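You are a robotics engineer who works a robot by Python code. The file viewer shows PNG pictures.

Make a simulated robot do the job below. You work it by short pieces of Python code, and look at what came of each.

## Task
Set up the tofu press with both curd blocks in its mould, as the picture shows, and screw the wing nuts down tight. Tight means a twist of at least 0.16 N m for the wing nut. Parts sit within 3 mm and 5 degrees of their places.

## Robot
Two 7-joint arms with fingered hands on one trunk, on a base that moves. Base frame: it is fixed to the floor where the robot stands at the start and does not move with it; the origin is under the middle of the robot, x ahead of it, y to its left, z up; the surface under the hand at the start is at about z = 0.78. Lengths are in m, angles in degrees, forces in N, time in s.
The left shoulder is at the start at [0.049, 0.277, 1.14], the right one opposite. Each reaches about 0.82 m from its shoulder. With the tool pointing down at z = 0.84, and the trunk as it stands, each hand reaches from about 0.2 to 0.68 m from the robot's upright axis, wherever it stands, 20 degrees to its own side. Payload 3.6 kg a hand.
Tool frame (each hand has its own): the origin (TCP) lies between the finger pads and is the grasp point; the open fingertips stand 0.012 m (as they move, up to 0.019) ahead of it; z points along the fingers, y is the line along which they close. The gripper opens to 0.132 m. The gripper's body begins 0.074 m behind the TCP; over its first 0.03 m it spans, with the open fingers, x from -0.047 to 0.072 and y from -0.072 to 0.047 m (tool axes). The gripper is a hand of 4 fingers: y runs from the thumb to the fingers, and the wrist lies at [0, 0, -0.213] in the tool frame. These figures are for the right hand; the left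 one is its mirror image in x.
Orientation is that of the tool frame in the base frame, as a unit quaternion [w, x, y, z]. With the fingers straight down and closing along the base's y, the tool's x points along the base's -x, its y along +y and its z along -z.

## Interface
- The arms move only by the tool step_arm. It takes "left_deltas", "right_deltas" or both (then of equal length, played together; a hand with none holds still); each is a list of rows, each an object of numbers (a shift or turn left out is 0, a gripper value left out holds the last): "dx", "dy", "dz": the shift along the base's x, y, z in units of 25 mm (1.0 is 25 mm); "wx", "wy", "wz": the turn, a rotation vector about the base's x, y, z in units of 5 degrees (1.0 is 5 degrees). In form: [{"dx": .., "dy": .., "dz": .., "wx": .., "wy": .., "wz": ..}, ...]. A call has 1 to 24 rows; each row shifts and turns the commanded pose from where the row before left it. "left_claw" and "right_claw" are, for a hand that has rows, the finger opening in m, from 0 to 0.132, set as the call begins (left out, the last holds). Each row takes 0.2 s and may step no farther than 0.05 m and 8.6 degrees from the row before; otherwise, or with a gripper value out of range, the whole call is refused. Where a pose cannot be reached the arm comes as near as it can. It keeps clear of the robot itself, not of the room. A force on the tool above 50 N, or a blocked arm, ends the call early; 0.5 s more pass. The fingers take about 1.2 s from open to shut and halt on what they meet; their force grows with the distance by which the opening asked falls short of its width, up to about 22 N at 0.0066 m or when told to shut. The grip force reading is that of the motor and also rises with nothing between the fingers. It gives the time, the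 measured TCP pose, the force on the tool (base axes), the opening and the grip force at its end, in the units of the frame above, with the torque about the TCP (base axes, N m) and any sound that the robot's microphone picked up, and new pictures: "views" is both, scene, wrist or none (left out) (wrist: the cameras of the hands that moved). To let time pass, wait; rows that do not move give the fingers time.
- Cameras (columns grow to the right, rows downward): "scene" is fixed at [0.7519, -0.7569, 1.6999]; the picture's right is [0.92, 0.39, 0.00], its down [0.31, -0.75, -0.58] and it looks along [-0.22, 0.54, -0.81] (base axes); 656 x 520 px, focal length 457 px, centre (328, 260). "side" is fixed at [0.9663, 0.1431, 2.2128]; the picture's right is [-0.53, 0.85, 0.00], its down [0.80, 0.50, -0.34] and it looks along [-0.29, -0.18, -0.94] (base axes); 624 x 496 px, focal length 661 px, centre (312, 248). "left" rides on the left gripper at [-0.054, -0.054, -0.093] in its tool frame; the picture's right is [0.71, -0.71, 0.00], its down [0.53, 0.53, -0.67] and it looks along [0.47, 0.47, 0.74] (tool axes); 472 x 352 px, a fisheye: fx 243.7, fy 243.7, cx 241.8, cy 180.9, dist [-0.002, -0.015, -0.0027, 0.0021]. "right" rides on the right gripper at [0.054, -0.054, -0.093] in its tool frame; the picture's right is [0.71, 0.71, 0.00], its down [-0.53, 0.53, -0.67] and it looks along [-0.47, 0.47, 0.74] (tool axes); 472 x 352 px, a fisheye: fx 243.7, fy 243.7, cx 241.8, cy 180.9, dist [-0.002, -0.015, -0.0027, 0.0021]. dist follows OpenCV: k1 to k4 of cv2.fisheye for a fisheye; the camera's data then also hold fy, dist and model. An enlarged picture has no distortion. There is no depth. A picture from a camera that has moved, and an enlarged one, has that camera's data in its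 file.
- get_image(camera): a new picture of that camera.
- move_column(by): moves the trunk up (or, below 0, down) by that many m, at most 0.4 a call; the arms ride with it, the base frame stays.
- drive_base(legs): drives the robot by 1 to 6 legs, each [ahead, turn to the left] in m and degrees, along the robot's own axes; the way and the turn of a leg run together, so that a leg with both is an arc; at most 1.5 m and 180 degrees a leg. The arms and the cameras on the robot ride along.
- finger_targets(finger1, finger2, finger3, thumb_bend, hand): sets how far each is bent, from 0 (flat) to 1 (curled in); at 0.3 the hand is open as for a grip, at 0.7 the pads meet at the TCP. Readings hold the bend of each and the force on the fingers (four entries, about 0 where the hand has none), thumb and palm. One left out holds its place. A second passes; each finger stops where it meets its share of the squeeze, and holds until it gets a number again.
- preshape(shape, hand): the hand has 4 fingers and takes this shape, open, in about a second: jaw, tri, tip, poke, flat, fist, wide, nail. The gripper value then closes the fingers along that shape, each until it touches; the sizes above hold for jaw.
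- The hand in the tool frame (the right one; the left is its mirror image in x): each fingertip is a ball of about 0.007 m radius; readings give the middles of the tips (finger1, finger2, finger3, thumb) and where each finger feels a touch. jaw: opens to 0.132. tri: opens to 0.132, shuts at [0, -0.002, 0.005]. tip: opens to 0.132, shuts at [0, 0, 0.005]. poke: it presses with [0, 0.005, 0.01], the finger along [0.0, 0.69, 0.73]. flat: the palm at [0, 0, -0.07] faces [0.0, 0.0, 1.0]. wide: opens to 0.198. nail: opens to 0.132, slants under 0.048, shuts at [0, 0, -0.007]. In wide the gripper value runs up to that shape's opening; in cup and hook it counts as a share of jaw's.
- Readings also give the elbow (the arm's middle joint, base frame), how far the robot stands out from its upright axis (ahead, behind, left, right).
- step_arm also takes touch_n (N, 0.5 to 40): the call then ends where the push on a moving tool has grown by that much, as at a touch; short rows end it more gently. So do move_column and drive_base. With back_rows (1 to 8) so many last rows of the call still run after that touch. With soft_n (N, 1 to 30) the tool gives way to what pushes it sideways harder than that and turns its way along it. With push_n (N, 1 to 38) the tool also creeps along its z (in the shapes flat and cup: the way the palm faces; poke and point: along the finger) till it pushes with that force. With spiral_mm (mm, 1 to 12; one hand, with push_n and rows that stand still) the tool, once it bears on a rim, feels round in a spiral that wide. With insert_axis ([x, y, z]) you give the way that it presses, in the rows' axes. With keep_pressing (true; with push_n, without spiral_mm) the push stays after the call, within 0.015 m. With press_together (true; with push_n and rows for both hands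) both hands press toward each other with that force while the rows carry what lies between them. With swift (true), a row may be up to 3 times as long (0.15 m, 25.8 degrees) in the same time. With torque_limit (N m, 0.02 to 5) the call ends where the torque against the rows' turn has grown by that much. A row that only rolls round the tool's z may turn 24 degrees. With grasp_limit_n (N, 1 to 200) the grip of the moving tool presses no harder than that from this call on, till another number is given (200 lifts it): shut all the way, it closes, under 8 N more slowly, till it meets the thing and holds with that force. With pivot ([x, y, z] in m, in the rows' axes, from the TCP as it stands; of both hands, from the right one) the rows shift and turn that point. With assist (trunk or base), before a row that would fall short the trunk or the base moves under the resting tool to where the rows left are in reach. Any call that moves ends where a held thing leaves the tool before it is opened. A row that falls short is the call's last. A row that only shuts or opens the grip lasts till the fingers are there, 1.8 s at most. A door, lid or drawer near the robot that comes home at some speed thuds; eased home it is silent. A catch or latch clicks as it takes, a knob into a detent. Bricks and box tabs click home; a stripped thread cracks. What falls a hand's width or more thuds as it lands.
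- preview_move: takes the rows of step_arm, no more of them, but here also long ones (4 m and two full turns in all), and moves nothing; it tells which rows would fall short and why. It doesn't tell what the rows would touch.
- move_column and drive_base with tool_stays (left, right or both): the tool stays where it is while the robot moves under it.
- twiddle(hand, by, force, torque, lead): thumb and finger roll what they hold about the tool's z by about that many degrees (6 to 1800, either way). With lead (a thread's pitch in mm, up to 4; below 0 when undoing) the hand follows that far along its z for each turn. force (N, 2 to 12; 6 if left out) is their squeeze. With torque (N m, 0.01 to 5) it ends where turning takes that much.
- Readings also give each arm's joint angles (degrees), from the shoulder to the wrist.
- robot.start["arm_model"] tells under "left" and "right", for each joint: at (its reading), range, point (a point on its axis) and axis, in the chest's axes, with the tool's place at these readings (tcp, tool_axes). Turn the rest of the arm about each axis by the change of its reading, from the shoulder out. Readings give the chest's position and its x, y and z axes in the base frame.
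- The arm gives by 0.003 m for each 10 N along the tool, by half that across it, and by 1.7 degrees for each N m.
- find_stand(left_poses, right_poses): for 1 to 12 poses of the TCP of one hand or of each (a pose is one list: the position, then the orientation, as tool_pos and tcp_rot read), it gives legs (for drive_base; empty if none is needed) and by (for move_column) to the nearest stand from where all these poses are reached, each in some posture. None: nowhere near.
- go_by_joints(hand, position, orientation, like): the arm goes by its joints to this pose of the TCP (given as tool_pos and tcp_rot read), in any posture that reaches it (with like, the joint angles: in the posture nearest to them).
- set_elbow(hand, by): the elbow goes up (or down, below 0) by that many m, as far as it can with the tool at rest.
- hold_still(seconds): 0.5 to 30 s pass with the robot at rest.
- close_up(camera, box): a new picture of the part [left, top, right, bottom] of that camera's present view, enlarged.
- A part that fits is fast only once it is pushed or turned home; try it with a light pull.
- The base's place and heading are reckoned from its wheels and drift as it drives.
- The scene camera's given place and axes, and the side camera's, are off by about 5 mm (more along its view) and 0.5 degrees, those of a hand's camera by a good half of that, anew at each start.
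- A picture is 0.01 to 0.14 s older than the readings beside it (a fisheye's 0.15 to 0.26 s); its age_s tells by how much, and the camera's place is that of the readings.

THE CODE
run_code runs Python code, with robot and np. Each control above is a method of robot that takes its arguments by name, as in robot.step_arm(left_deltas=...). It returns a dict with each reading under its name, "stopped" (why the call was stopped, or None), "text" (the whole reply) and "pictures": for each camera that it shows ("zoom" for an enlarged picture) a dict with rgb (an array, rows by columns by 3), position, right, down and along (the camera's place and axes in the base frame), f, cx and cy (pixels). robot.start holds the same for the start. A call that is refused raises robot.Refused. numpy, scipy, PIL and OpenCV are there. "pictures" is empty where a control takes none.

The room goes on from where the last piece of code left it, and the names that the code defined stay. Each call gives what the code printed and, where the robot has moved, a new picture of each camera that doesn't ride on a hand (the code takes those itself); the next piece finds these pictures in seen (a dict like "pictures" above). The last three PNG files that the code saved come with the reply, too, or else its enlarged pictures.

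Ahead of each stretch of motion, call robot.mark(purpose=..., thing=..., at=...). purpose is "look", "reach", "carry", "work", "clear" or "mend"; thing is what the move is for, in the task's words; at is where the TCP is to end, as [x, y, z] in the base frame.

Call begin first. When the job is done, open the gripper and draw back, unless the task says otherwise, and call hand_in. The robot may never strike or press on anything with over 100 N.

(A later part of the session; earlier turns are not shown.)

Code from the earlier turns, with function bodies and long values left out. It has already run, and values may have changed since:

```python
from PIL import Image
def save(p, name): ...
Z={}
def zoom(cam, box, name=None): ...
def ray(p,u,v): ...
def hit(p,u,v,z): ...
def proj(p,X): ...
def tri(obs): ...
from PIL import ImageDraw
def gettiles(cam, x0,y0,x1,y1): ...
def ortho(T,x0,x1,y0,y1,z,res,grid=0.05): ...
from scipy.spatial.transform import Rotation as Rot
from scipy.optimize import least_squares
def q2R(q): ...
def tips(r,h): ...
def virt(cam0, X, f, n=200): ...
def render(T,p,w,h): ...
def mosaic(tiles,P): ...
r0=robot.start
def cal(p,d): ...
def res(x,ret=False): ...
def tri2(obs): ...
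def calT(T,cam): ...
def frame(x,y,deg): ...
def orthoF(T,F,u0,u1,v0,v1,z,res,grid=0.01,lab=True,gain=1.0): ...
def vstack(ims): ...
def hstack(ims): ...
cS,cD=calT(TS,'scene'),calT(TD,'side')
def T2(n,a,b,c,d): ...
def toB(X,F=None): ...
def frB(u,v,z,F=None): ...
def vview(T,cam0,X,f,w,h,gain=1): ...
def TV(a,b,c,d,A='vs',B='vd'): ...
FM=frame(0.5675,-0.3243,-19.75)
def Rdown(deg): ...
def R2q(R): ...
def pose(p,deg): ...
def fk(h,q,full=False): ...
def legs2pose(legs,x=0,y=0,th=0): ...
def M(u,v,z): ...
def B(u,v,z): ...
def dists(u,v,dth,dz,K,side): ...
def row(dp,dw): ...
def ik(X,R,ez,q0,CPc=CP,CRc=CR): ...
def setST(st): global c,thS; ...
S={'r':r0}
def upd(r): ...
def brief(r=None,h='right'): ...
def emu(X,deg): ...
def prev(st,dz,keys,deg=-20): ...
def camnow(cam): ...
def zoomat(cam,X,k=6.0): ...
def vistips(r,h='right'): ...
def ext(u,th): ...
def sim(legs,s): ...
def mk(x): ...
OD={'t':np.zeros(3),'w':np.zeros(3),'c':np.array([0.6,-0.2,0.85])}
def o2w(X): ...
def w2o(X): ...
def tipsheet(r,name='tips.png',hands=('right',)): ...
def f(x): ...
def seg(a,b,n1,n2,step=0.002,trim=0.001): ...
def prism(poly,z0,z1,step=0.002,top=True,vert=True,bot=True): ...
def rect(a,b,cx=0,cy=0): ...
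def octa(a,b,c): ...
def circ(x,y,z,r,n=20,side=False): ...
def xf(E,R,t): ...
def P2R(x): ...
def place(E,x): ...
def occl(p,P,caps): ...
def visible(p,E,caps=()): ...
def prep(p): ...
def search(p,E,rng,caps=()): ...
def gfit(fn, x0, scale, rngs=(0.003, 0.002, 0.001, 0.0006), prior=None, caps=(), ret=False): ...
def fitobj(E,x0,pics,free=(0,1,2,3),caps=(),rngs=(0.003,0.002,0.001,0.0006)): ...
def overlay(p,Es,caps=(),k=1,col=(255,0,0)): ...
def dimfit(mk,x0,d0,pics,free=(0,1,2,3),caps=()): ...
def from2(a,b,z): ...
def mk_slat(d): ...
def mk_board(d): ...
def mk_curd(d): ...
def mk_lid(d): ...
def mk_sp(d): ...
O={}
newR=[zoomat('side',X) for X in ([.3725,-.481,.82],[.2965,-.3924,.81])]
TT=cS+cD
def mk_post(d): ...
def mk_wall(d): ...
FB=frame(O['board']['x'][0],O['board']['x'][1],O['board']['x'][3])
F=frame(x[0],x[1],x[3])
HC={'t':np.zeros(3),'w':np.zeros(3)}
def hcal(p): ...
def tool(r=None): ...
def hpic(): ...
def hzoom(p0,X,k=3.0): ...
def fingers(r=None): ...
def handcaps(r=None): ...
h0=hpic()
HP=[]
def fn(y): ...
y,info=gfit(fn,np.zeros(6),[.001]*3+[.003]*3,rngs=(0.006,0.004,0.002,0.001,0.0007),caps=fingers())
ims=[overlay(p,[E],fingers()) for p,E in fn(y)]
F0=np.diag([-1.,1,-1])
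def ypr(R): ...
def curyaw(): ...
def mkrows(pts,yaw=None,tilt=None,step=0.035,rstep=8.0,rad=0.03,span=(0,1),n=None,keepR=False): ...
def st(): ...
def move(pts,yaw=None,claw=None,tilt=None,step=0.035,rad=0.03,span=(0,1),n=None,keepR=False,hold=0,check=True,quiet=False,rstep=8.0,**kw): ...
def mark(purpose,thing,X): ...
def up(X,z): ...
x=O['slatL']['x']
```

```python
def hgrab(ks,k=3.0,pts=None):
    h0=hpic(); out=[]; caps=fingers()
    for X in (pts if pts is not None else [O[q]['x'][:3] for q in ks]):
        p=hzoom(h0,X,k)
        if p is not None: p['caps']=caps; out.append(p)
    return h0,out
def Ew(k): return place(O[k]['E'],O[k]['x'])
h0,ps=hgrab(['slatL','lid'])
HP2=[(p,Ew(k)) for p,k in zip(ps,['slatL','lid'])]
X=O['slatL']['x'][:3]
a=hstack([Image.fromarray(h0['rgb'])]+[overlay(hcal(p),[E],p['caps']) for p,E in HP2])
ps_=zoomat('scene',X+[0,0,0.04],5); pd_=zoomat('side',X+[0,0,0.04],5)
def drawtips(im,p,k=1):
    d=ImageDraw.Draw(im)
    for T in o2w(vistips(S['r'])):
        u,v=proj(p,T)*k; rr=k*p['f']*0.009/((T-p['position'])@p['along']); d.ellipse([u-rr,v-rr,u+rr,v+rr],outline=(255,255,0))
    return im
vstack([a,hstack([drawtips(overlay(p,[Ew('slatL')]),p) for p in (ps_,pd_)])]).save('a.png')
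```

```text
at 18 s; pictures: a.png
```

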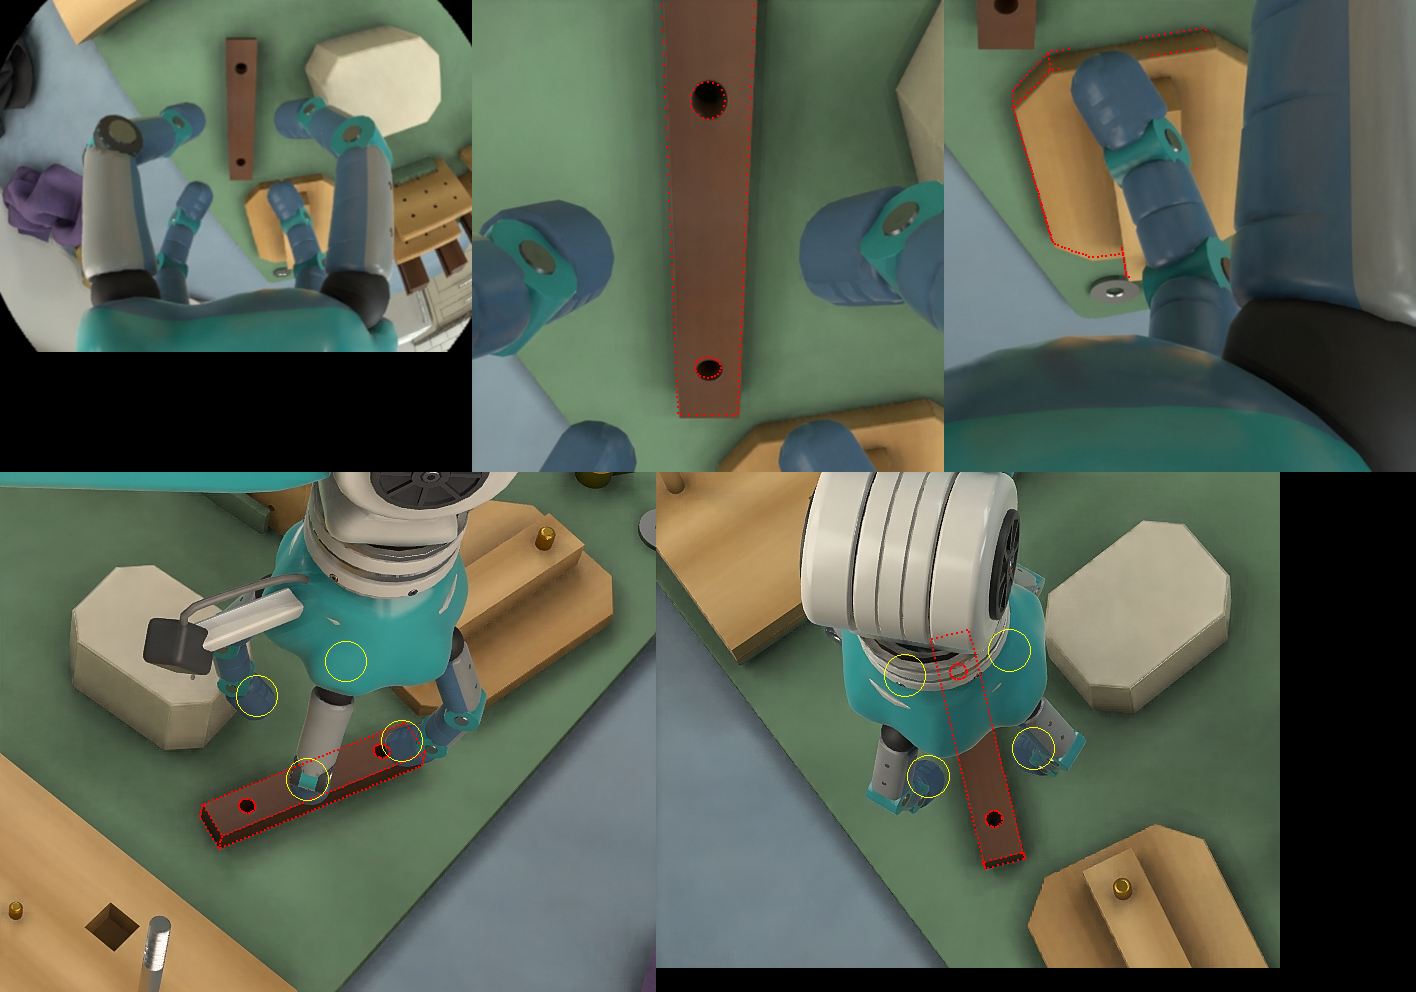

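```python
def intool(p,u,v,X,R,yplane):
    o,d=ray(hcal(p),u,v); o=R.T@(o-X); d=R.T@d; return o+d*(yplane-o[1])/d[1]
X,R=tool()
for nm,uv in (('mid',(353,133)),('dist',(312,105)),('base',(355,288))):
    print(nm,[intool(h0,*uv,X,R,yp) for yp in ((-0.0085,-0.0095) if nm!='base' else (0,))])
p=Z['h2']; p['Rt']=q2R([-0.001,-0.014,1,0]); X2=o2w([0.6168,-0.1146,1.0421])
for nm,uv in (('mid',(1135/3,378/3)),('dist',(1098/3,222/3)),('base',(1065/3,870/3))):
    print(nm,[intool(p,*uv,X2,p['Rt'],yp) for yp in ((-0.0085,-0.0095) if nm!='base' else (0,))])
```

```text
mid [array([ 0.0515, -0.0085, -0.0371]), array([ 0.0515, -0.0095, -0.0383])]
dist [array([ 0.045 , -0.0085, -0.0087]), array([ 0.0451, -0.0095, -0.0106])]
base [array([ 0.0347,  0.    , -0.074 ])]
mid [array([ 0.0598, -0.0085, -0.0429]), array([ 0.0596, -0.0095, -0.0441])]
dist [array([ 0.0694, -0.0085, -0.0178]), array([ 0.069 , -0.0095, -0.0196])]
base [array([ 0.0368,  0.    , -0.0748])]
at 18 s; pictures: none, as the robot has not moved
```

```python
from functools import lru_cache
@lru_cache(None)
def fchain(r,z):
    def ch(a):
        an=np.array([a[0],a[0]-a[1],a[0]-1.85*a[1]]); return np.vstack([[0.035,-0.075],[0.035,-0.075]+np.cumsum(np.array([.041,.028,.0212])[:,None]*np.stack([np.sin(an),np.cos(an)],1),0)])
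    s=least_squares(lambda a:(ch(a)[-1]-[r,z])*1000,[0.5,0.5],bounds=([-1,0],[2,2])); return ch(s.x)
print(fchain(.031,.005),fchain(.072,.005),fchain(.011,.005))
DV=np.array([[1,0,0],[0,1,0],[-1,0,0],[0,-1,0]],float)
def hand_spheres(rs,zs=(.005,)*4):
    out=[]
    for i,(r,z) in enumerate(zip(rs,zs)):
        C=fchain(round(float(r),4),round(float(z),4)); P=[DV[i]*a+[0,0,b] for a,b in C]
        for j in range(3):
            for s in np.linspace(0,1,5)[:-1]: out.append((P[j]+(P[j+1]-P[j])*s,0.011 if s==0 else (0.009 if j<2 or s<0.6 else 0.008),'f%d.%d'%(i+1,j)))
        out.append((P[3],0.007,'tip%d'%(i+1)))
    for a in np.arange(0,360,22.5):
        for z in (-0.084,-0.10,-0.12): out.append((np.array([0.036*np.cos(np.radians(a)),0.036*np.sin(np.radians(a)),z]),0.010,'palm'))
    out.append((np.array([0,0,-0.094]),0.02,'palm'))
    for s in (0.75,1.0): out.append((np.array([0.056*s,-0.056*s,-0.102-(1-s)*0.05]),0.019 if s==1 else 0.012,'cam'))
    return out
def fingers(r=None):
    r=r or S['r']; X,R=tool(r); t=np.array(r['right_fingertips']); rs=(t*DV).sum(1)
    return [(X+R@c_,a+0.002) for c_,a,n in hand_spheres(rs,t[:,2]) if n[0] in 'ft']
def handcaps(r=None):
    X,R=tool(r); return fingers(r)+[(X+R@[0,0,-z],0.048) for z in (0.105,0.13,0.16,0.19,0.22,0.25)]+[(X+R@[0.056,-0.056,-0.102],0.021),(X+R@[0.04,-0.04,-0.115],0.015)]
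ZM=0.7894; ZB=0.8171
def solids():
    out=[]
    def add(n,x,poly,z0,z1): out.append((n,np.array(x,float),np.array(poly,float),z0,z1))
    cyl=lambda r,cx=0,cy=0:[(cx+r*np.cos(a),cy+r*np.sin(a)) for a in np.linspace(0,2*np.pi,12,endpoint=False)]
    for k,o in O.items():
        x=o['x']
        if k=='board':
            add(k,x,rect(.29,.16),-.028,0)
            for s in (-1,1):
                add('rod',x,cyl(.004,s*.122),0,.141)
                for v in (-.025,0,.025): add('pin',x,cyl(.003,s*.035,v),0,.006)
        elif k.startswith('slat'): add(k,x,rect(.106,.018),-.012,0)
        elif k=='bar': add(k,x,rect(.29,.03),-.016,0)
        elif k.startswith('curd'): add(k,x,octa(.08,.058,.013),-.038,0)
        elif k=='lid':
            add(k,x,rect(.108,.024),-.016,0); add('lidplate',x,octa(.1256,.0856,.016),-.026,-.016)
            for s in (-1,1): add('lidpin',x,cyl(.004,s*.038),0,.0105)
        elif k.startswith('sp'): add(k,x,cyl(.0142),-.03,0)
        elif k.startswith('wash'): add(k,x,cyl(.013),-.003,0)
        elif k.startswith('nut'): add(k,x,cyl(.009),-.012,0); add('wing',x,rect(.042,.004),-.006,.01)
        elif k[0]=='P': add(k,x,rect(.026,.026),-.07,0)
        elif k[0]=='W': add(k,x,rect(o['d'][0],.008),-.068,0)
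    xm=[*FM[0][:2],ZM,-19.75,0,0]
    add('rack',xm,rect(.22,.04,-.1317,.4007),0,.014)
    for u in (-.1767,-.0467):
        for v in (.2856,.3306): add('rail',xm,rect(.05,.019,u,v),0,.016)
    return out
def sdist(P,sol):
    n,x,poly,z0,z1=sol; Q=(P-x[:3])@P2R(x); a=poly; b=np.roll(poly,-1,0); d=b-a
    t=np.clip(((Q[:,None,:2]-a)*d).sum(2)/(d*d).sum(1),0,1); dist=np.linalg.norm(Q[:,None,:2]-a-t[...,None]*d,axis=2).min(1)
    ins=((d[:,0]*(Q[:,None,1]-a[:,1])-d[:,1]*(Q[:,None,0]-a[:,0]))>=0).all(1); dxy=np.where(ins,-dist,dist); dz=np.maximum(z0-Q[:,2],Q[:,2]-z1)
    return np.where((dxy<0)&(dz<0),np.maximum(dxy,dz),np.hypot(np.maximum(dxy,0),np.maximum(dz,0)))
def clear(X,yaw,rs,zs=(.005,)*4,skip=(),rise=0.1,lim=0.008,show=True):
    if np.isscalar(rs): rs=[rs/2+0.0065]*4
    hs=hand_spheres(rs,zs); R=Rdown(yaw); C=np.array([X+R@c_ for c_,a,n in hs]); rad=np.array([a for c_,a,n in hs]); out={}
    for sol in solids():
        if sol[0] in skip: continue
        d=np.min([sdist(C+[0,0,h],sol) for h in np.arange(0,rise+1e-6,0.005)],0)-rad; i=d.argmin()
        if d[i]<lim and d[i]*1000<out.get(sol[0],(99,))[0]: out[sol[0]]=(round(float(d[i])*1000,1),hs[i][2])
    if show: print(out)
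    return out
x=O['slatL']['x']
for off in (0,0.005,0.01):
    print(off,end=' '); clear(up(x[:3]+P2R(x)@[off,0,0],0.8014),x[3]-45,0.042)
for off in (0,0.005,0.01):
    print('place',off,end=' '); clear(B(off,0.025,ZB+0.0125),-20.9-45,0.042)
x=O['slatR']['x']
for off in (0,-0.005,-0.01):
    print('R',off,end=' '); clear(up(x[:3]+P2R(x)@[off,0,0],0.8014),x[3]-45,0.042)
```

```text
[[ 0.035  -0.075 ]
 [ 0.0518 -0.0376]
 [ 0.0457 -0.0103]
 [ 0.031   0.005 ]] [[ 0.035  -0.075 ]
 [ 0.0597 -0.0423]
 [ 0.0695 -0.0161]
 [ 0.072   0.005 ]] [[ 0.035  -0.075 ]
 [ 0.0388 -0.0342]
 [ 0.0272 -0.0087]
 [ 0.011   0.005 ]]
0 {'slatL': (3.4, 'tip1'), 'curdL': (-1.4, 'f1.1')}
0.005 {'slatL': (3.4, 'tip3'), 'curdL': (0.1, 'f1.1')}
0.01 {'slatL': (3.4, 'tip1'), 'curdL': (2.1, 'f1.1')}
place 0 {'board': (0.5, 'tip2'), 'pin': (2.4, 'f4.2')}
place 0.005 {'board': (0.5, 'tip2'), 'pin': (-0.5, 'f3.2')}
place 0.01 {'board': (0.5, 'tip2'), 'pin': (-2.7, 'f3.2')}
R 0 {'slatR': (3.4, 'tip2'), 'bar': (2.3, 'f2.2')}
R -0.005 {'slatR': (3.4, 'tip2'), 'bar': (5.2, 'f2.2')}
R -0.01 {'slatR': (3.4, 'tip4')}
at 18 s; pictures: none, as the robot has not moved
```

```python
x=O['slatL']['x']; G=x[:3]+P2R(x)@[0.004,0,0]
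clear(up(G,0.8014),x[3]-45,0.038); clear(B(0.004,0.025,ZB+0.0125),-20.9-45,0.032); clear(B(0.004,0.025,ZB+0.0125),-20.9-45,0.037)
mark('reach','slat (left one)',up(G,0.8014))
move([up(G,0.818)],yaw=x[3]-45,claw=0.038,step=0.012)
print(np.round((tool()[0]-up(G,0.818))*1000,1))
```

```text
{'slatL': (2.0, 'tip2'), 'curdL': (0.7, 'f1.1')}
{'board': (0.5, 'tip2'), 'pin': (2.2, 'f3.2')}
{'board': (0.5, 'tip2'), 'pin': (1.1, 'f3.2')}
t 19.3 W [ 0.7089 -0.1859  0.8158] B [ 82.8 179.7 815.8] ypr [ 2.3   0.12 -0.11] F [-0.6, 0.9, 0.5] T [-0.04, 0.02, 0.01] w 0.0384 g 0.0 ff [0.0, 0.0, 0.1, 0.0, 0.0, 0.0] 
   q [63.1, 48.8, -57.0, 58.0, 76.8, -84.7, -71.6] elb [0.4318, -0.2585, 1.0646] base [0.1169, 0.1805, 1.8]
    ["right joints allow a turn about the tool's z of: [250.0, -100.0]"] []
[-0.6 -0.  -2.2]
at 19 s; pictures: scene, side
```

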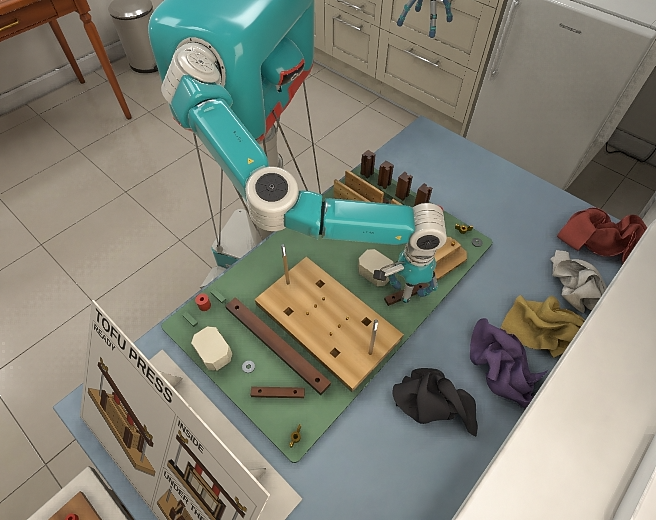

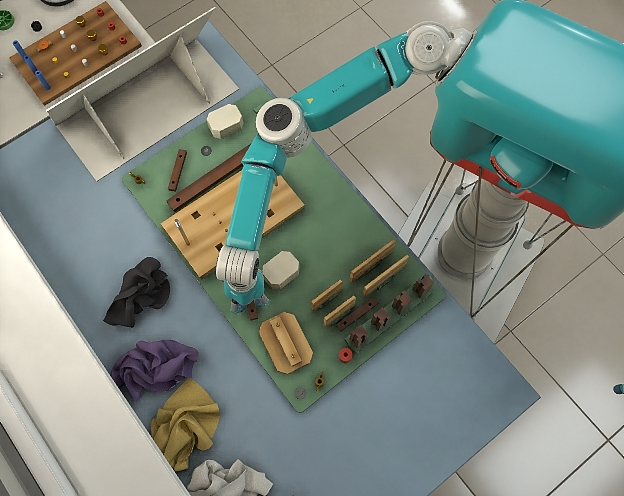

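```python
r=robot.get_image(camera='right'); print(r.keys(), r['text'])
p=r['pictures']['right']
def pic2tool(p):
    a=np.array(p['along']);rr=np.array(p['right']);d=np.array(p['down']); Mw=np.stack([rr,d,a],1)
    return Mw,np.array(p['position'])
Mw0,c0=pic2tool(Z['h0right']); R00=q2R(r0['right_tcp_rot']); print(R00.T@Mw0, R00.T@(c0-r0['right_tool_pos']))
Mw,c1=pic2tool(p); R1=q2R(S['r']['right_tcp_rot']); print(R1.T@Mw,R1.T@(c1-S['r']['right_tool_pos']))
Mw,c1=pic2tool(h0); print(c1, o2w(c1-h0['Rt']@[0.0539,-0.0539,-0.0925]))
```

```text
dict_keys(['stopped', 'text', 'taken', 'pictures']) taken
[[ 0.7054 -0.5283 -0.4726]
 [ 0.7088  0.5254  0.4706]
 [-0.0002 -0.6669  0.7452]] [ 0.0541 -0.0537 -0.092 ]
[[ 0.7072 -0.5256 -0.4729]
 [ 0.7069  0.5265  0.4723]
 [ 0.0009 -0.6683  0.7438]] [ 0.0532 -0.0545 -0.0924]
[ 0.6527 -0.2446  0.9456] [ 0.7064 -0.1896  0.8534]
at 19 s; pictures: none, as the robot has not moved
```

```python
import time
for i in range(3):
    p=robot.get_image(camera='right')['pictures']['right']; print(p['position'],p['along'],p['right']); time.sleep(0.4)
r=upd(robot.hold_still(seconds=0.5)); st(); print(r['right_tool_pos'],r['right_tcp_rot'],r['chest position'],r['chest axes'])
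p=robot.get_image(camera='right')['pictures']['right']; Mw,c1=pic2tool(p); R1=q2R(r['right_tcp_rot']); print(c1,R1.T@Mw,R1.T@(c1-r['right_tool_pos']))
```

```text
[ 0.6561 -0.2415  0.908 ] [ 0.4522  0.4893 -0.7457] [-0.7349  0.6781 -0.0008]
[ 0.6561 -0.2415  0.908 ] [ 0.4522  0.4893 -0.7457] [-0.7349  0.6781 -0.0008]
[ 0.6561 -0.2415  0.908 ] [ 0.4522  0.4893 -0.7457] [-0.7349  0.6781 -0.0008]
t 19.8 W [ 0.7088 -0.1857  0.8163] B [ 82.6 179.9 816.3] ypr [ 2.41  0.   -0.11] F [0.3, -0.2, -0.2] T [0.02, 0.02, 0.0] w 0.0387 g 0.0 ff [0.0, 0.0, 0.1, 0.1, 0.0, 0.0] 
   q [63.1, 48.9, -57.0, 58.1, 76.8, -84.7, -71.5] elb [0.4259, -0.2608, 1.0644] base [0.1169, 0.1805, 1.8]
    [] ['right_mean force: [-0.01, -0.31, -0.01]']
[0.7068, -0.1849, 0.8159] [0.0, -0.021, 1.0, -0.001] [0.1256, 0.1805, 1.1276] [[0.9989, 0.0289, -0.0369], [-0.029, 0.9996, 0.0], [0.0369, 0.0011, 0.9993]]
[ 0.656  -0.2414  0.9084] [[ 0.7062 -0.5268 -0.4732]
 [ 0.708   0.5258  0.4715]
 [ 0.0005 -0.668   0.7442]] [ 0.0531 -0.0545 -0.0924]
at 20 s; pictures: scene, side
```

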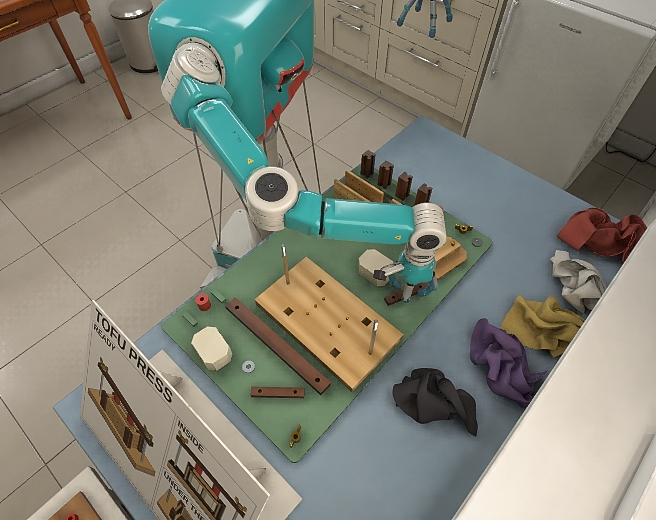

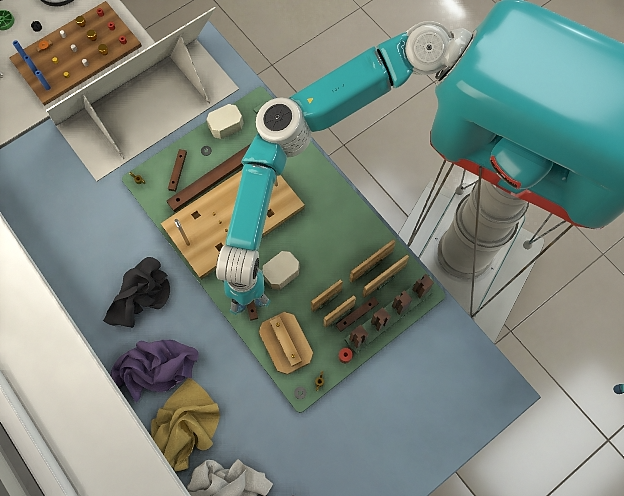

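```python
move([up(G,0.7995)],yaw=x[3]-45,step=0.003,touch_n=2.5)
```

```text
t 21.7 W [ 0.7094 -0.1866  0.8019] B [ 83.5 179.3 801.9] ypr [ 1.84 -0.11 -0.  ] F [0.3, 0.6, 0.0] T [0.03, 0.03, -0.03] w 0.0386 g 0.1 ff [0.0, 0.1, 0.2, 0.0, 0.0, 0.0] 
   q [62.2, 47.5, -57.2, 56.0, 76.1, -83.1, -72.1] elb [0.4309, -0.2542, 1.0561] base [0.1169, 0.1805, 1.8]
    ["right joints allow a turn about the tool's z of: [250.0, -100.0]"] []
at 22 s; pictures: scene, side
```

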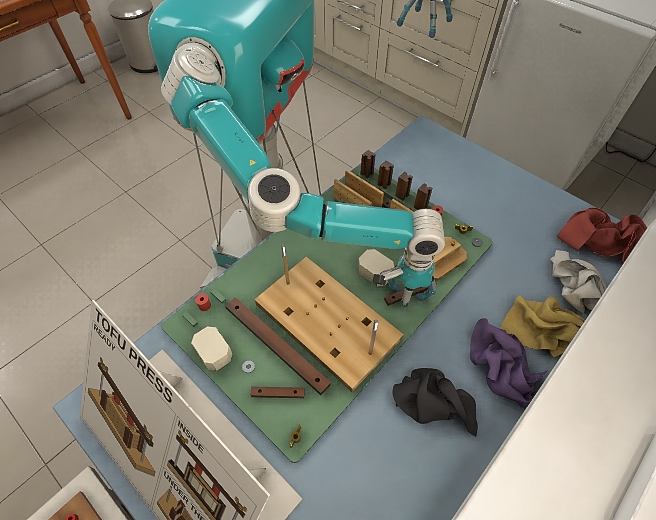

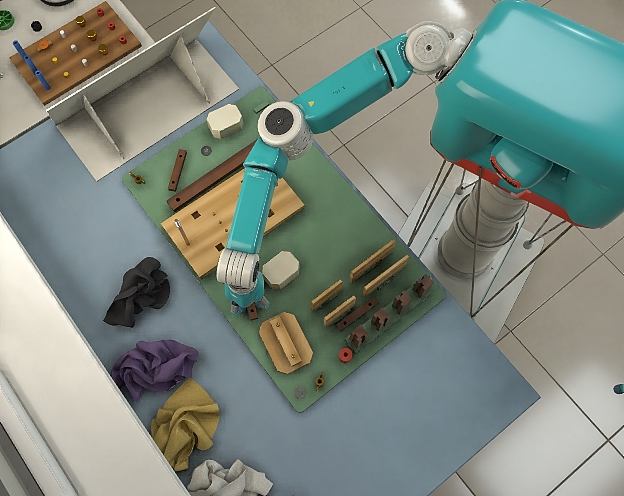

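```python
def nudge(d,n=2,yaw=0.0,hold=0,rv=None,quiet=False,**kw):
    Ri=Rot.from_rotvec(OD['w']).inv(); w=np.array([0,0,np.radians(yaw)]) if rv is None else np.array(rv)
    r=upd(robot.step_arm(right_deltas=[row(Ri.apply(np.array(d,float))/n,w/n)]*n+[{'dx':0.0}]*hold,**kw)); S['yaw']+=yaw; curyaw()
    if not quiet: st()
    return r
nudge([0,0,-0.0025],n=2,hold=1,touch_n=2.5)
```

```text
STOPPED: stopped in row 2 (right hand): the force on the tool changed by as much as was asked; the commanded pose now lies on the row's line, as far along as the tool got
t 22.7 W [ 0.7093 -0.1865  0.8021] B [ 83.4 179.3 802.1] ypr [ 1.84 -0.23 -0.  ] F [0.5, 0.2, 3.2] T [0.04, 0.03, 0.0] w 0.038 g 0.1 ff [1.3, 1.1, 1.1, 0.0, 0.0, 0.1] 
   q [62.1, 47.5, -57.1, 56.0, 76.1, -83.1, -72.1] elb [0.4309, -0.2542, 1.0561] base [0.1169, 0.1805, 1.8]
    ["right joints allow a turn about the tool's z of: [250.0, -100.0]", "stopped in row 2 (right hand): the force on the tool changed by as much as was asked; the commanded pose now lies on the row's line, as far along as the tool got"] ['right_touch: [[0.0253, -0.0001, 0.0134], [0.0001, 0.0241, 0.0129], [-0.0251, -0.0004, 0.0131], -]']
at 23 s; pictures: scene, side
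```

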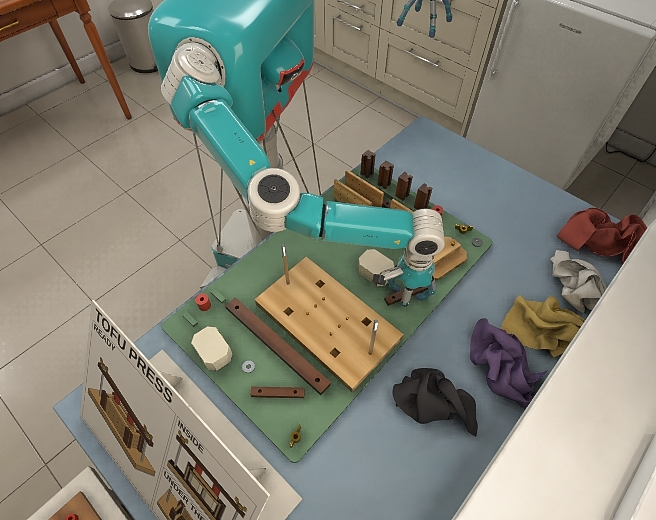

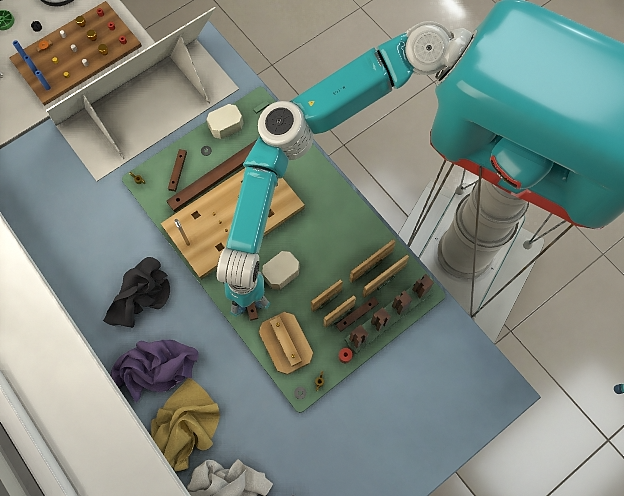

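```python
nudge([0,0,0.0015],n=1,hold=3,right_claw=0.02,grasp_limit_n=12); print(S['r']['right_fingertips'])
def look(E,x,cams=('scene','side','hand'),pts=None,k=6,hk=3.0):
    ps=[]; pts=[x[:3]] if pts is None else pts; hc=handcaps()
    for X in pts:
        for cam in cams:
            if cam!='hand': p=zoomat(cam,X,k); p['caps']=hc; p['cam']=cam; ps.append(p)
    if 'hand' in cams:
        h0,hp=hgrab(None,hk,pts); S['hraw']=hp
        for p in hp: q=hcal(p); q['cam']='hand'; ps.append(q)
    return ps
_search=search
def search(p,E,rng,caps=()): return _search(p,E,rng,p.get('caps',caps))
def sheet(ps,Es,name='a.png',cols=3):
    ims=[overlay(p,Es,p.get('caps',())).resize((int(p['rgb'].shape[1]*472/p['rgb'].shape[0]),472),Image.LANCZOS) for p in ps]
    vstack([hstack(ims[i:i+cols]) for i in range(0,len(ims),cols)]).save(name)
x=O['slatL']['x']; ps=look(O['slatL']['E'],x,pts=[x[:3]+P2R(x)@[s,0,0] for s in (-0.03,0.03)],cams=('hand',))+look(None,x,cams=('scene','side'))
xn,info=fitobj(O['slatL']['E'],x,ps,free=range(6)); print(xn,info,x)
sheet(ps,[place(O['slatL']['E'],xn)],cols=2)
```

```text
t 23.9 W [ 0.7093 -0.1869  0.8014] B [ 83.5 178.9 801.4] ypr [ 1.84  0.   -0.11] F [0.8, -0.1, 0.4] T [0.04, -0.02, 0.01] w 0.0278 g 12.1 ff [10.7, 10.5, 10.6, 0.0, 10.7, 0.1] 
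   q [62.1, 47.6, -57.1, 56.3, 76.1, -83.2, -71.9] elb [0.4267, -0.2548, 1.0559] base [0.1169, 0.1805, 1.8]
    ["right joints allow a turn about the tool's z of: [250.0, -100.0]"] ['right_mean force: [0.54, 0.06, 0.75]', 'right_touch: [[0.0146, -0.003, 0.0047], [-0.0027, 0.0155, 0.0045], [-0.0159, 0.0032, 0.0041], [0.0032, -0.0161, 0.0045]]']
[[0.0181, 0.0005, 0.0041], [-0.0003, 0.0177, 0.0042], [-0.0188, 0.0001, 0.0038], [0.0001, -0.0189, 0.0042]]
[ 0.7077 -0.1891  0.802  46.6624 -0.6875  0.4071] n=319 med=0.08mm in=84% [ 0.7068 -0.1888  0.8011 47.0921  0.      0.    ]
at 24 s; pictures: scene, side, a.png
```

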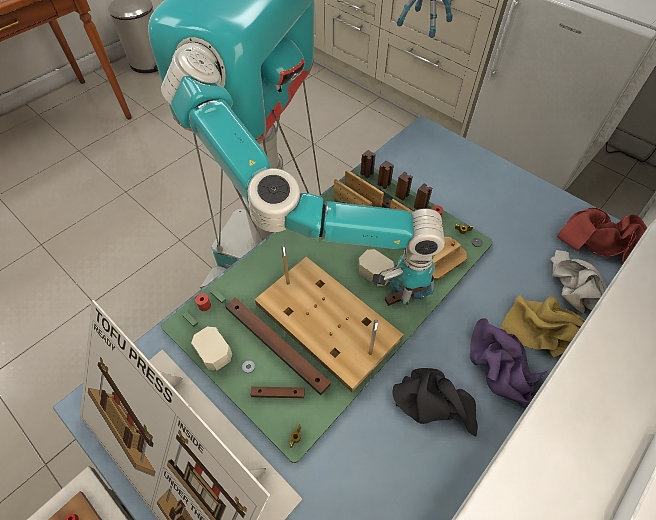

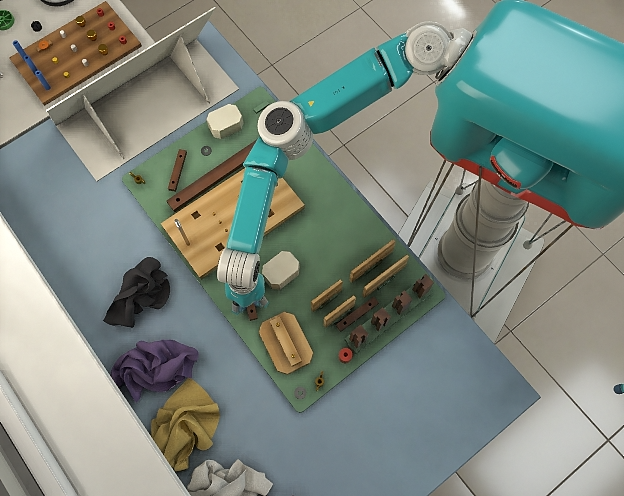

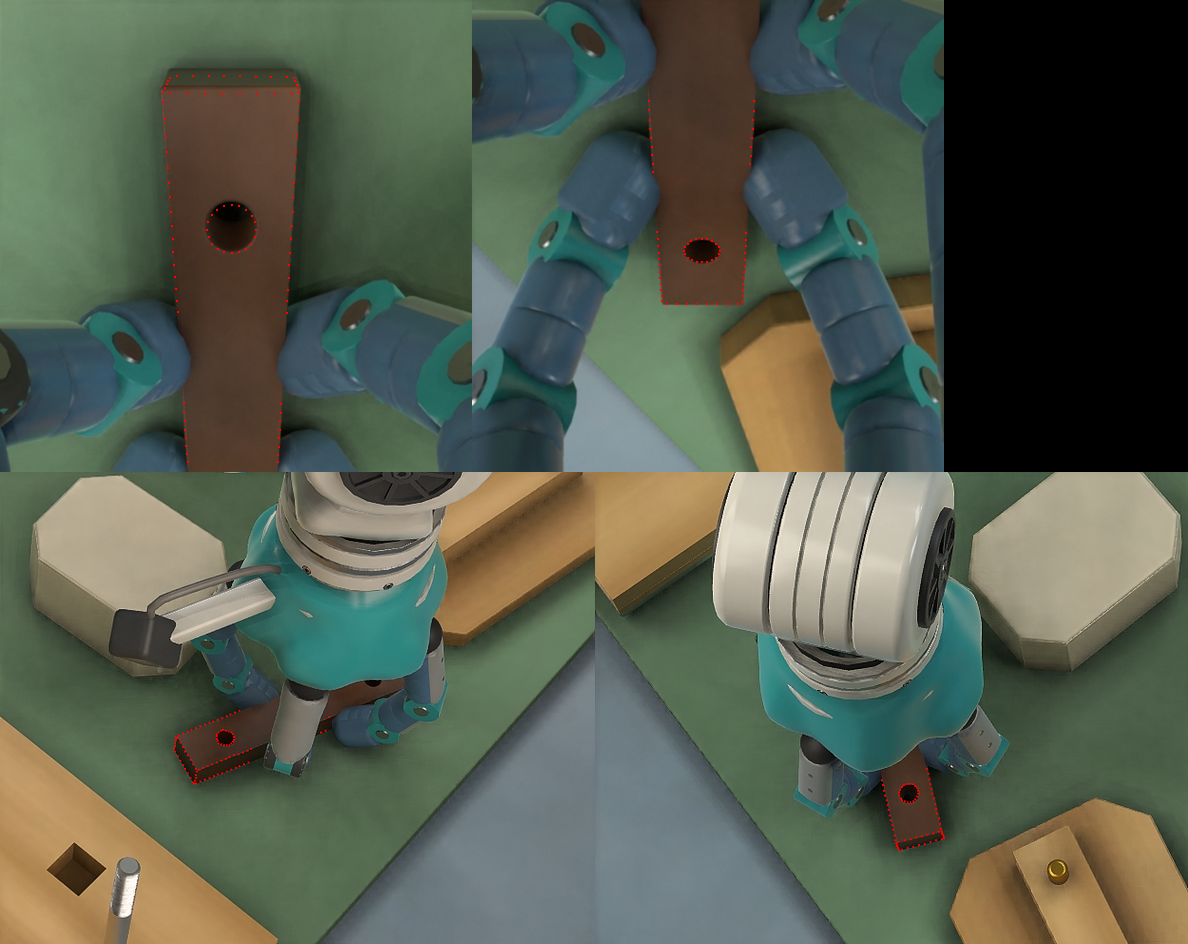

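```python
HELD={}
def grab(k,x):
    X,R=tool(); HELD.clear(); HELD.update(k=k,t=R.T@(np.array(x[:3])-X),R=R.T@P2R(x),dy=x[3]-curyaw())
def heldpose():
    X,R=tool(); e=Rot.from_matrix(R@HELD['R']).as_euler('ZYX',degrees=True); y=curyaw()+HELD['dy']; e[0]+=360*np.round((y-e[0])/360); return np.r_[X+R@HELD['t'],e]
def toolfor(x,level=True):
    yaw=x[3]-HELD['dy']
    if level: R=P2R(x)@HELD['R'].T; T=R@Rdown(yaw).T
    else: R=Rdown(yaw); T=np.eye(3)
    return np.array(x[:3])-R@HELD['t'],yaw,T
BY=O['board']['x'][3]
def bx(u,v,z,dy=0): return np.r_[B(u,v,ZB+z),BY+dy,0,0]
xf_,info=fitobj(O['slatL']['E'],x,ps[2:],free=(0,1,3)); print(xf_,info)
grab('slatL',xf_)
tgt=bx(0,0.025,0.012); Xh,yh,T=toolfor(tgt+[0,0,0.011,0,0,0],False)
mark('carry','slat (left one)',toolfor(tgt,False)[0])
X0=tool()[0]
move([up(X0,0.875),up(Xh,0.875),Xh],yaw=yh,span=(0.2,0.85),step=0.03,hold=1)
def measure(k,tgt,pts=None,free=range(6),cams=('scene','side'),hand=True,hk=3.0,static=('board',),name='a.png',rngs=(0.003,0.002,0.001,0.0006),kk=6):
    x=heldpose(); E=O[k]['E']
    P=[x[:3]+P2R(x)@np.array(p,float) for p in (pts or [[0,0,0]])]
    ps=look(E,x,cams=cams,pts=[np.mean(P,0)] if np.ptp(np.array(P),axis=0).max()<0.12 else P,k=kk)
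    hp=look(E,x,cams=('hand',),pts=P,hk=hk) if hand else []
    xn,info=fitobj(E,x,ps,free=free,rngs=rngs)
    print('pred-tgt',errB(x,tgt)); print('fixed-tgt',errB(xn,tgt),info)
    S['ps']=ps; S['hp']=hp
    sheet(ps+hp,[place(E,xn)]+[Ew(s) for s in static],name,cols=2 if len(ps+hp)<=4 else 3)
    return xn
def errB(x,tgt):
    d=np.array(x[:3])-tgt[:3]; return 'du,dv,dz=%.2f %.2f %.2f mm  dyaw %.2f pitch %.2f roll %.2f'%(1000*d@FB[1],1000*d@FB[2],1000*d[2],(x[3]-tgt[3]+180)%360-180,x[4],x[5])
xn=measure('slatL',tgt,pts=[[-0.035,0,-0.01],[0.03,0,0]])
```

```text
[ 0.7076 -0.189   0.8011 46.581   0.      0.    ] n=165 med=0.09mm in=98%
t 27.6 W [ 0.5791 -0.3029  0.8428] B [  3.2  24.2 842.8] ypr [-65.5   -0.32   0.34] F [0.0, 0.9, 0.7] T [0.01, -0.03, -0.04] w 0.0276 g 12.0 ff [11.1, 11.1, 11.0, 0.1, 11.2, 0.0] 
   q [41.7, 78.8, -45.6, 91.1, 84.4, -81.7, -2.6] elb [0.2998, -0.3809, 1.0988] base [0.1169, 0.1805, 1.8]
    ["right joints allow a turn about the tool's z of: [170.0, -170.0]"] ['right_touch: [[0.0145, -0.0027, 0.0046], [-0.0027, 0.0153, 0.0043], [-0.0165, 0.003, 0.005], [0.0031, -0.0171, 0.0043]]']
pred-tgt du,dv,dz=0.52 -1.00 13.42 mm  dyaw 0.16 pitch -0.55 roll 0.10
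fixed-tgt du,dv,dz=0.53 -1.07 14.20 mm  dyaw 0.26 pitch -1.03 roll -0.07 n=170 med=0.08mm in=95%
at 28 s; pictures: scene, side, a.png
```

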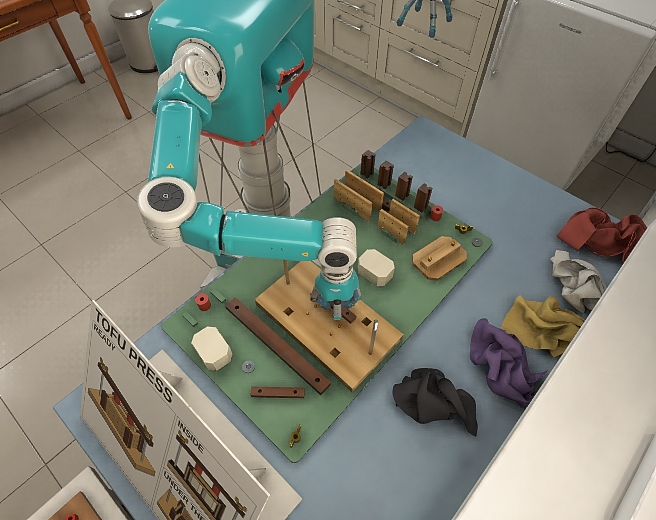

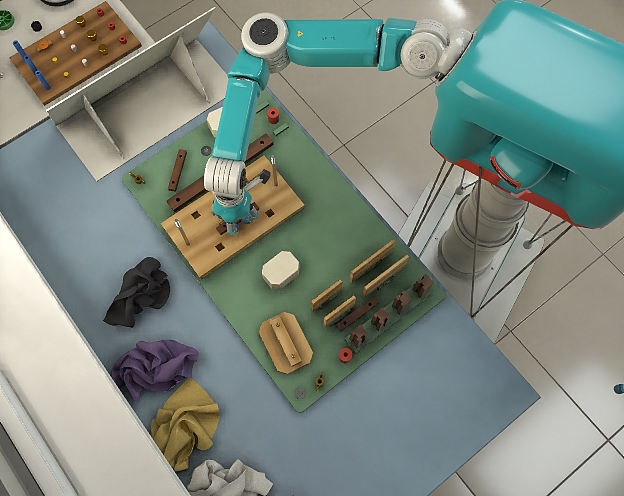

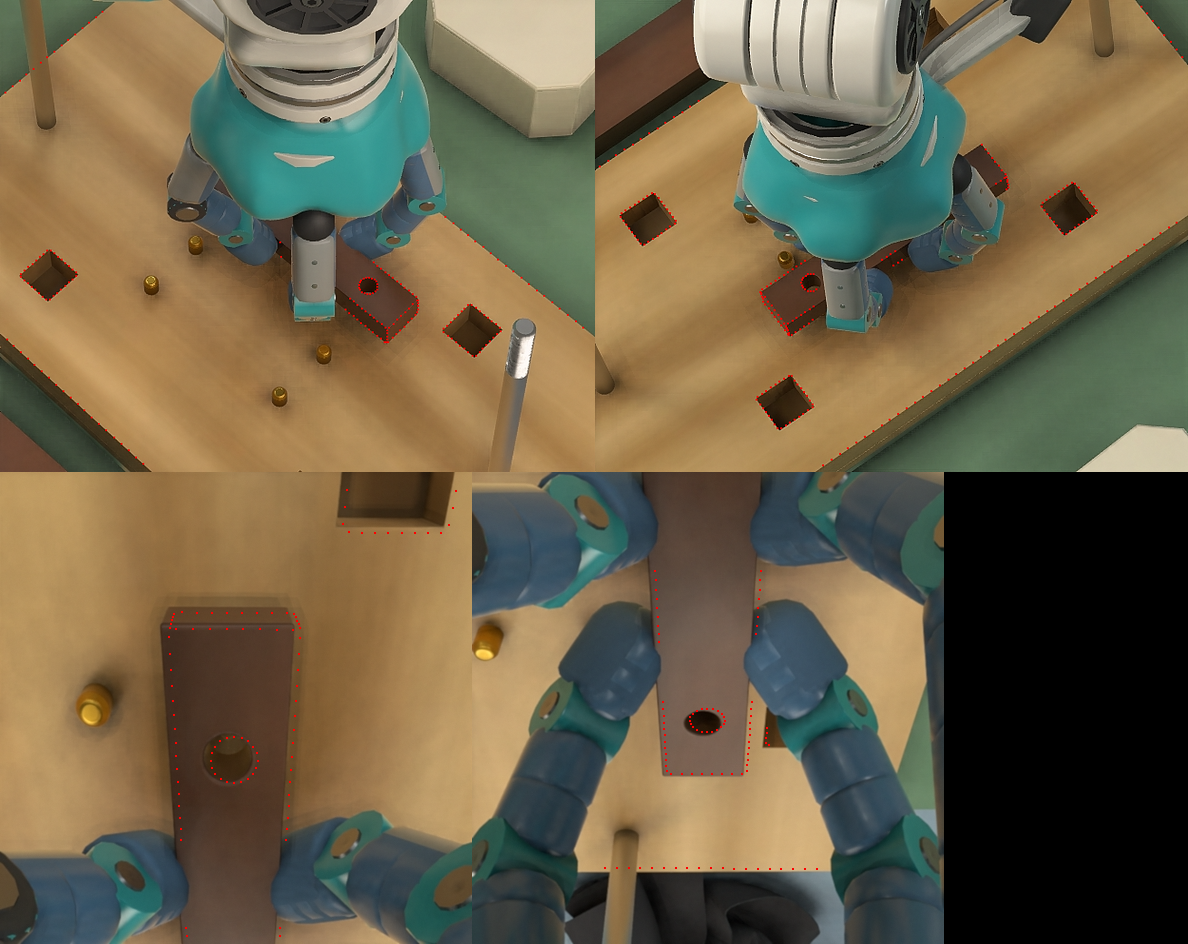

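```python
CALD=[]   # (raw hand picture, world edges)
CALD+=[(p,np.vstack([place(O['slatL']['E'],xn),Ew('board')])) for p in S['hraw']]
CALD+=[(p,E) for p,E in HP2]
for p,ks in HP: CALD.append((p,np.vstack([Ew(k) for k in ks])))
def recal(D):
    def fn(y):
        HC['t']=y[:3]; HC['w']=y[3:]; return [(hcal(p),E) for p,E in D]
    y,info=gfit(fn,np.r_[HC['t'],HC['w']],[.001]*3+[.003]*3,rngs=(0.002,0.0015,0.001)); fn(y); print('HC',y,info)
recal(CALD)
def settle_to(xn,tgt,dz_first,dz_end,step=0.003,**kw):
    # rows: lateral/yaw correction while sinking to dz_first above the seat, then straight down to dz_end
    d=tgt[:3]-xn[:3]; dy=(tgt[3]-xn[3]+180)%360-180; X,R=tool()
    Rz=Rot.from_euler('z',dy,degrees=True); d=d-(Rz.apply(xn[:3]-X)-(xn[:3]-X))
    d1=d+[0,0,dz_first]; n1=max(2,int(np.ceil(np.linalg.norm(d1)/0.004)))
    rows=[row(d1/n1,[0,0,np.radians(dy)/n1])]*n1
    if dz_end is not None:
        n2=max(1,int(np.ceil((dz_first-dz_end)/step))); rows+=[row(np.array([0,0,dz_end-dz_first])/n2,[0,0,0])]*n2
    rows+=[{'dx':0.0}]
    r=upd(robot.step_arm(right_deltas=rows,**kw)); curyaw(); st(); return r
grab('slatL',xn)
settle_to(xn,tgt,0.008,-0.003,touch_n=4)
print(errB(heldpose(),tgt))
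```

```text
HC [-0.0008  0.0011  0.0004 -0.0029  0.003  -0.0007] n=1703 med=0.13mm in=77%
STOPPED: stopped in row 7 (right hand): the force on the tool changed by as much as was asked; the commanded pose now lies on the row's line, as far along as the tool got
t 29.4 W [ 0.5797 -0.3007  0.8281] B [  3.   26.4 828.1] ypr [-65.91  -0.13   0.22] F [-1.5, -0.8, 2.5] T [0.02, 0.05, 0.02] w 0.0276 g 11.9 ff [13.2, 11.0, 11.9, 0.0, 12.9, 0.0] 
   q [40.9, 77.4, -46.2, 90.3, 83.2, -80.6, -2.2] elb [0.3005, -0.3775, 1.0928] base [0.1169, 0.1805, 1.8]
    ["right joints allow a turn about the tool's z of: [170.0, -170.0]", "stopped in row 7 (right hand): the force on the tool changed by as much as was asked; the commanded pose now lies on the row's line, as far along as the tool got"] ['right_touch: [[0.0149, -0.003, 0.0064], [-0.0031, 0.0152, 0.0052], [-0.016, 0.0025, 0.0057], [0.0027, -0.0159, 0.004]]']
du,dv,dz=0.31 1.22 -0.49 mm  dyaw -0.15 pitch -0.80 roll -0.02
at 29 s; pictures: scene, side
```

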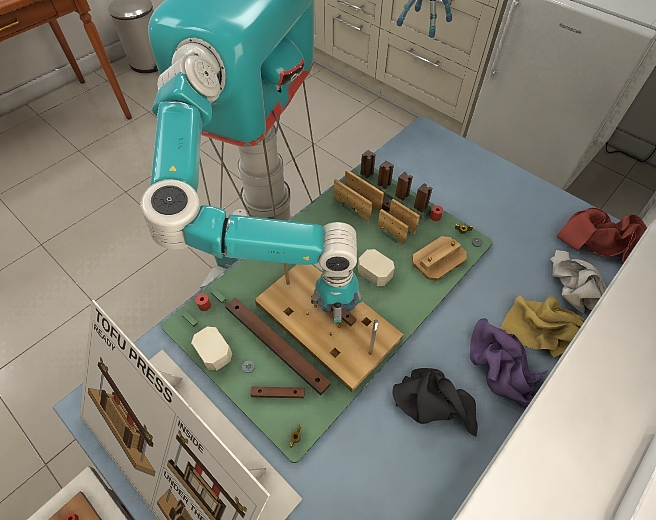

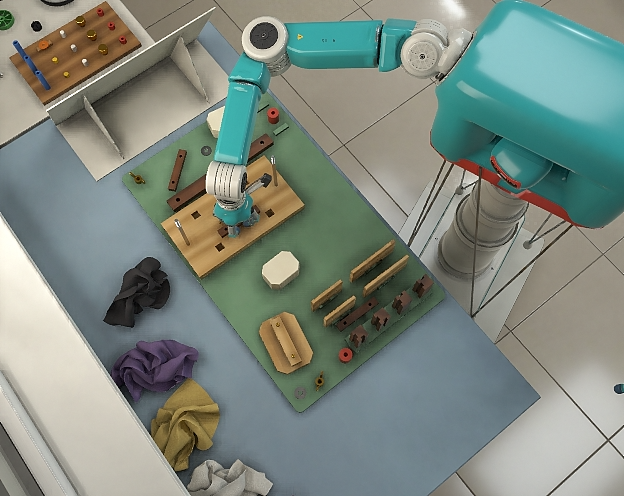

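```python
xn=measure('slatL',tgt,pts=[[-0.035,0,-0.01],[0.03,0,0]])
```

```text
pred-tgt du,dv,dz=0.31 1.22 -0.49 mm  dyaw -0.15 pitch -0.80 roll -0.02
fixed-tgt du,dv,dz=0.24 0.73 0.03 mm  dyaw 0.04 pitch -0.22 roll -0.23 n=168 med=0.09mm in=93%
at 29 s; pictures: a.png
```

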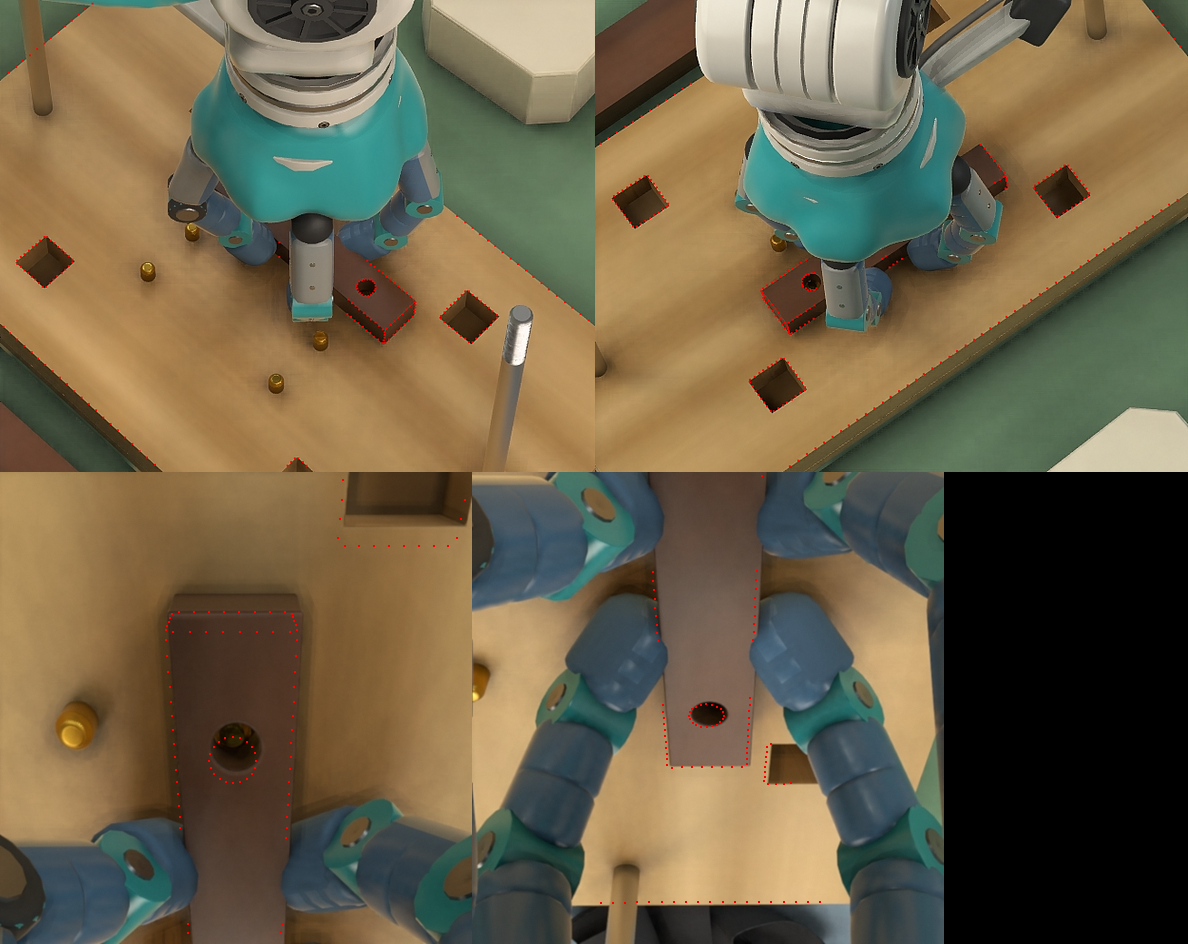

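```python
O['slatL']['x']=xn.copy()
h0,hp=hgrab(None,2.5,[B(-0.069,0.049,ZB),B(-0.069,-0.049,ZB),B(0.069,0.049,ZB),B(0.12,0,ZB),B(-0.04,0.025,ZB),B(0.03,0.025,ZB)])
shot3=[(p,np.vstack([Ew('slatL'),Ew('board')])) for p in hp]
shots=[CALD[4:],CALD[2:4],CALD[:2],shot3]
def pnp(D,y0,ff=False):
    def fn(y):
        HC['t']=y[:3]; HC['w']=y[3:6]; out=[]
        for p,E in D:
            q=hcal(p)
            if ff: q['f']=q['f']*(1+y[6])
            out.append((q,E))
        return out
    y,info=gfit(fn,np.r_[y0,0] if ff else y0,[.001]*3+[.003]*(4 if ff else 3),rngs=(0.004,0.003,0.002,0.001,0.0006)); return y,info,fn(y)
y0=np.array([-0.0011,0.0019,0,-0.0007,0.004,0])
for D in shots:
    for ff in (False,True):
        y,info,o=pnp(D,y0,ff); print(y,info)
y,info,o=pnp(shot3,y0); sheet([p for p,E in o],[o[0][1]])
```

```text
[-0.001   0.0018 -0.0001 -0.001   0.004  -0.0001] n=1252 med=0.10mm in=85%
[-0.0015  0.002   0.0005 -0.0014  0.0043 -0.0003 -0.0026] n=1256 med=0.09mm in=86%
[-0.0024  0.0019  0.0013 -0.0022  0.0098  0.0002] n=293 med=0.04mm in=97%
[-0.0025  0.002   0.0013 -0.0019  0.0101  0.0003 -0.0011] n=295 med=0.04mm in=97%
[-0.0014  0.0031  0.0011 -0.0033  0.009   0.0008] n=187 med=0.07mm in=100%
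[-0.0008  0.0024  0.0006 -0.006   0.0074  0.0007  0.0102] n=186 med=0.06mm in=99%
[-0.0034  0.0026  0.0016 -0.0026  0.0082  0.0007] n=611 med=0.08mm in=99%
[-0.0026  0.0019  0.001  -0.0046  0.0045  0.0008  0.0125] n=610 med=0.07mm in=98%
at 29 s; pictures: a.png
```

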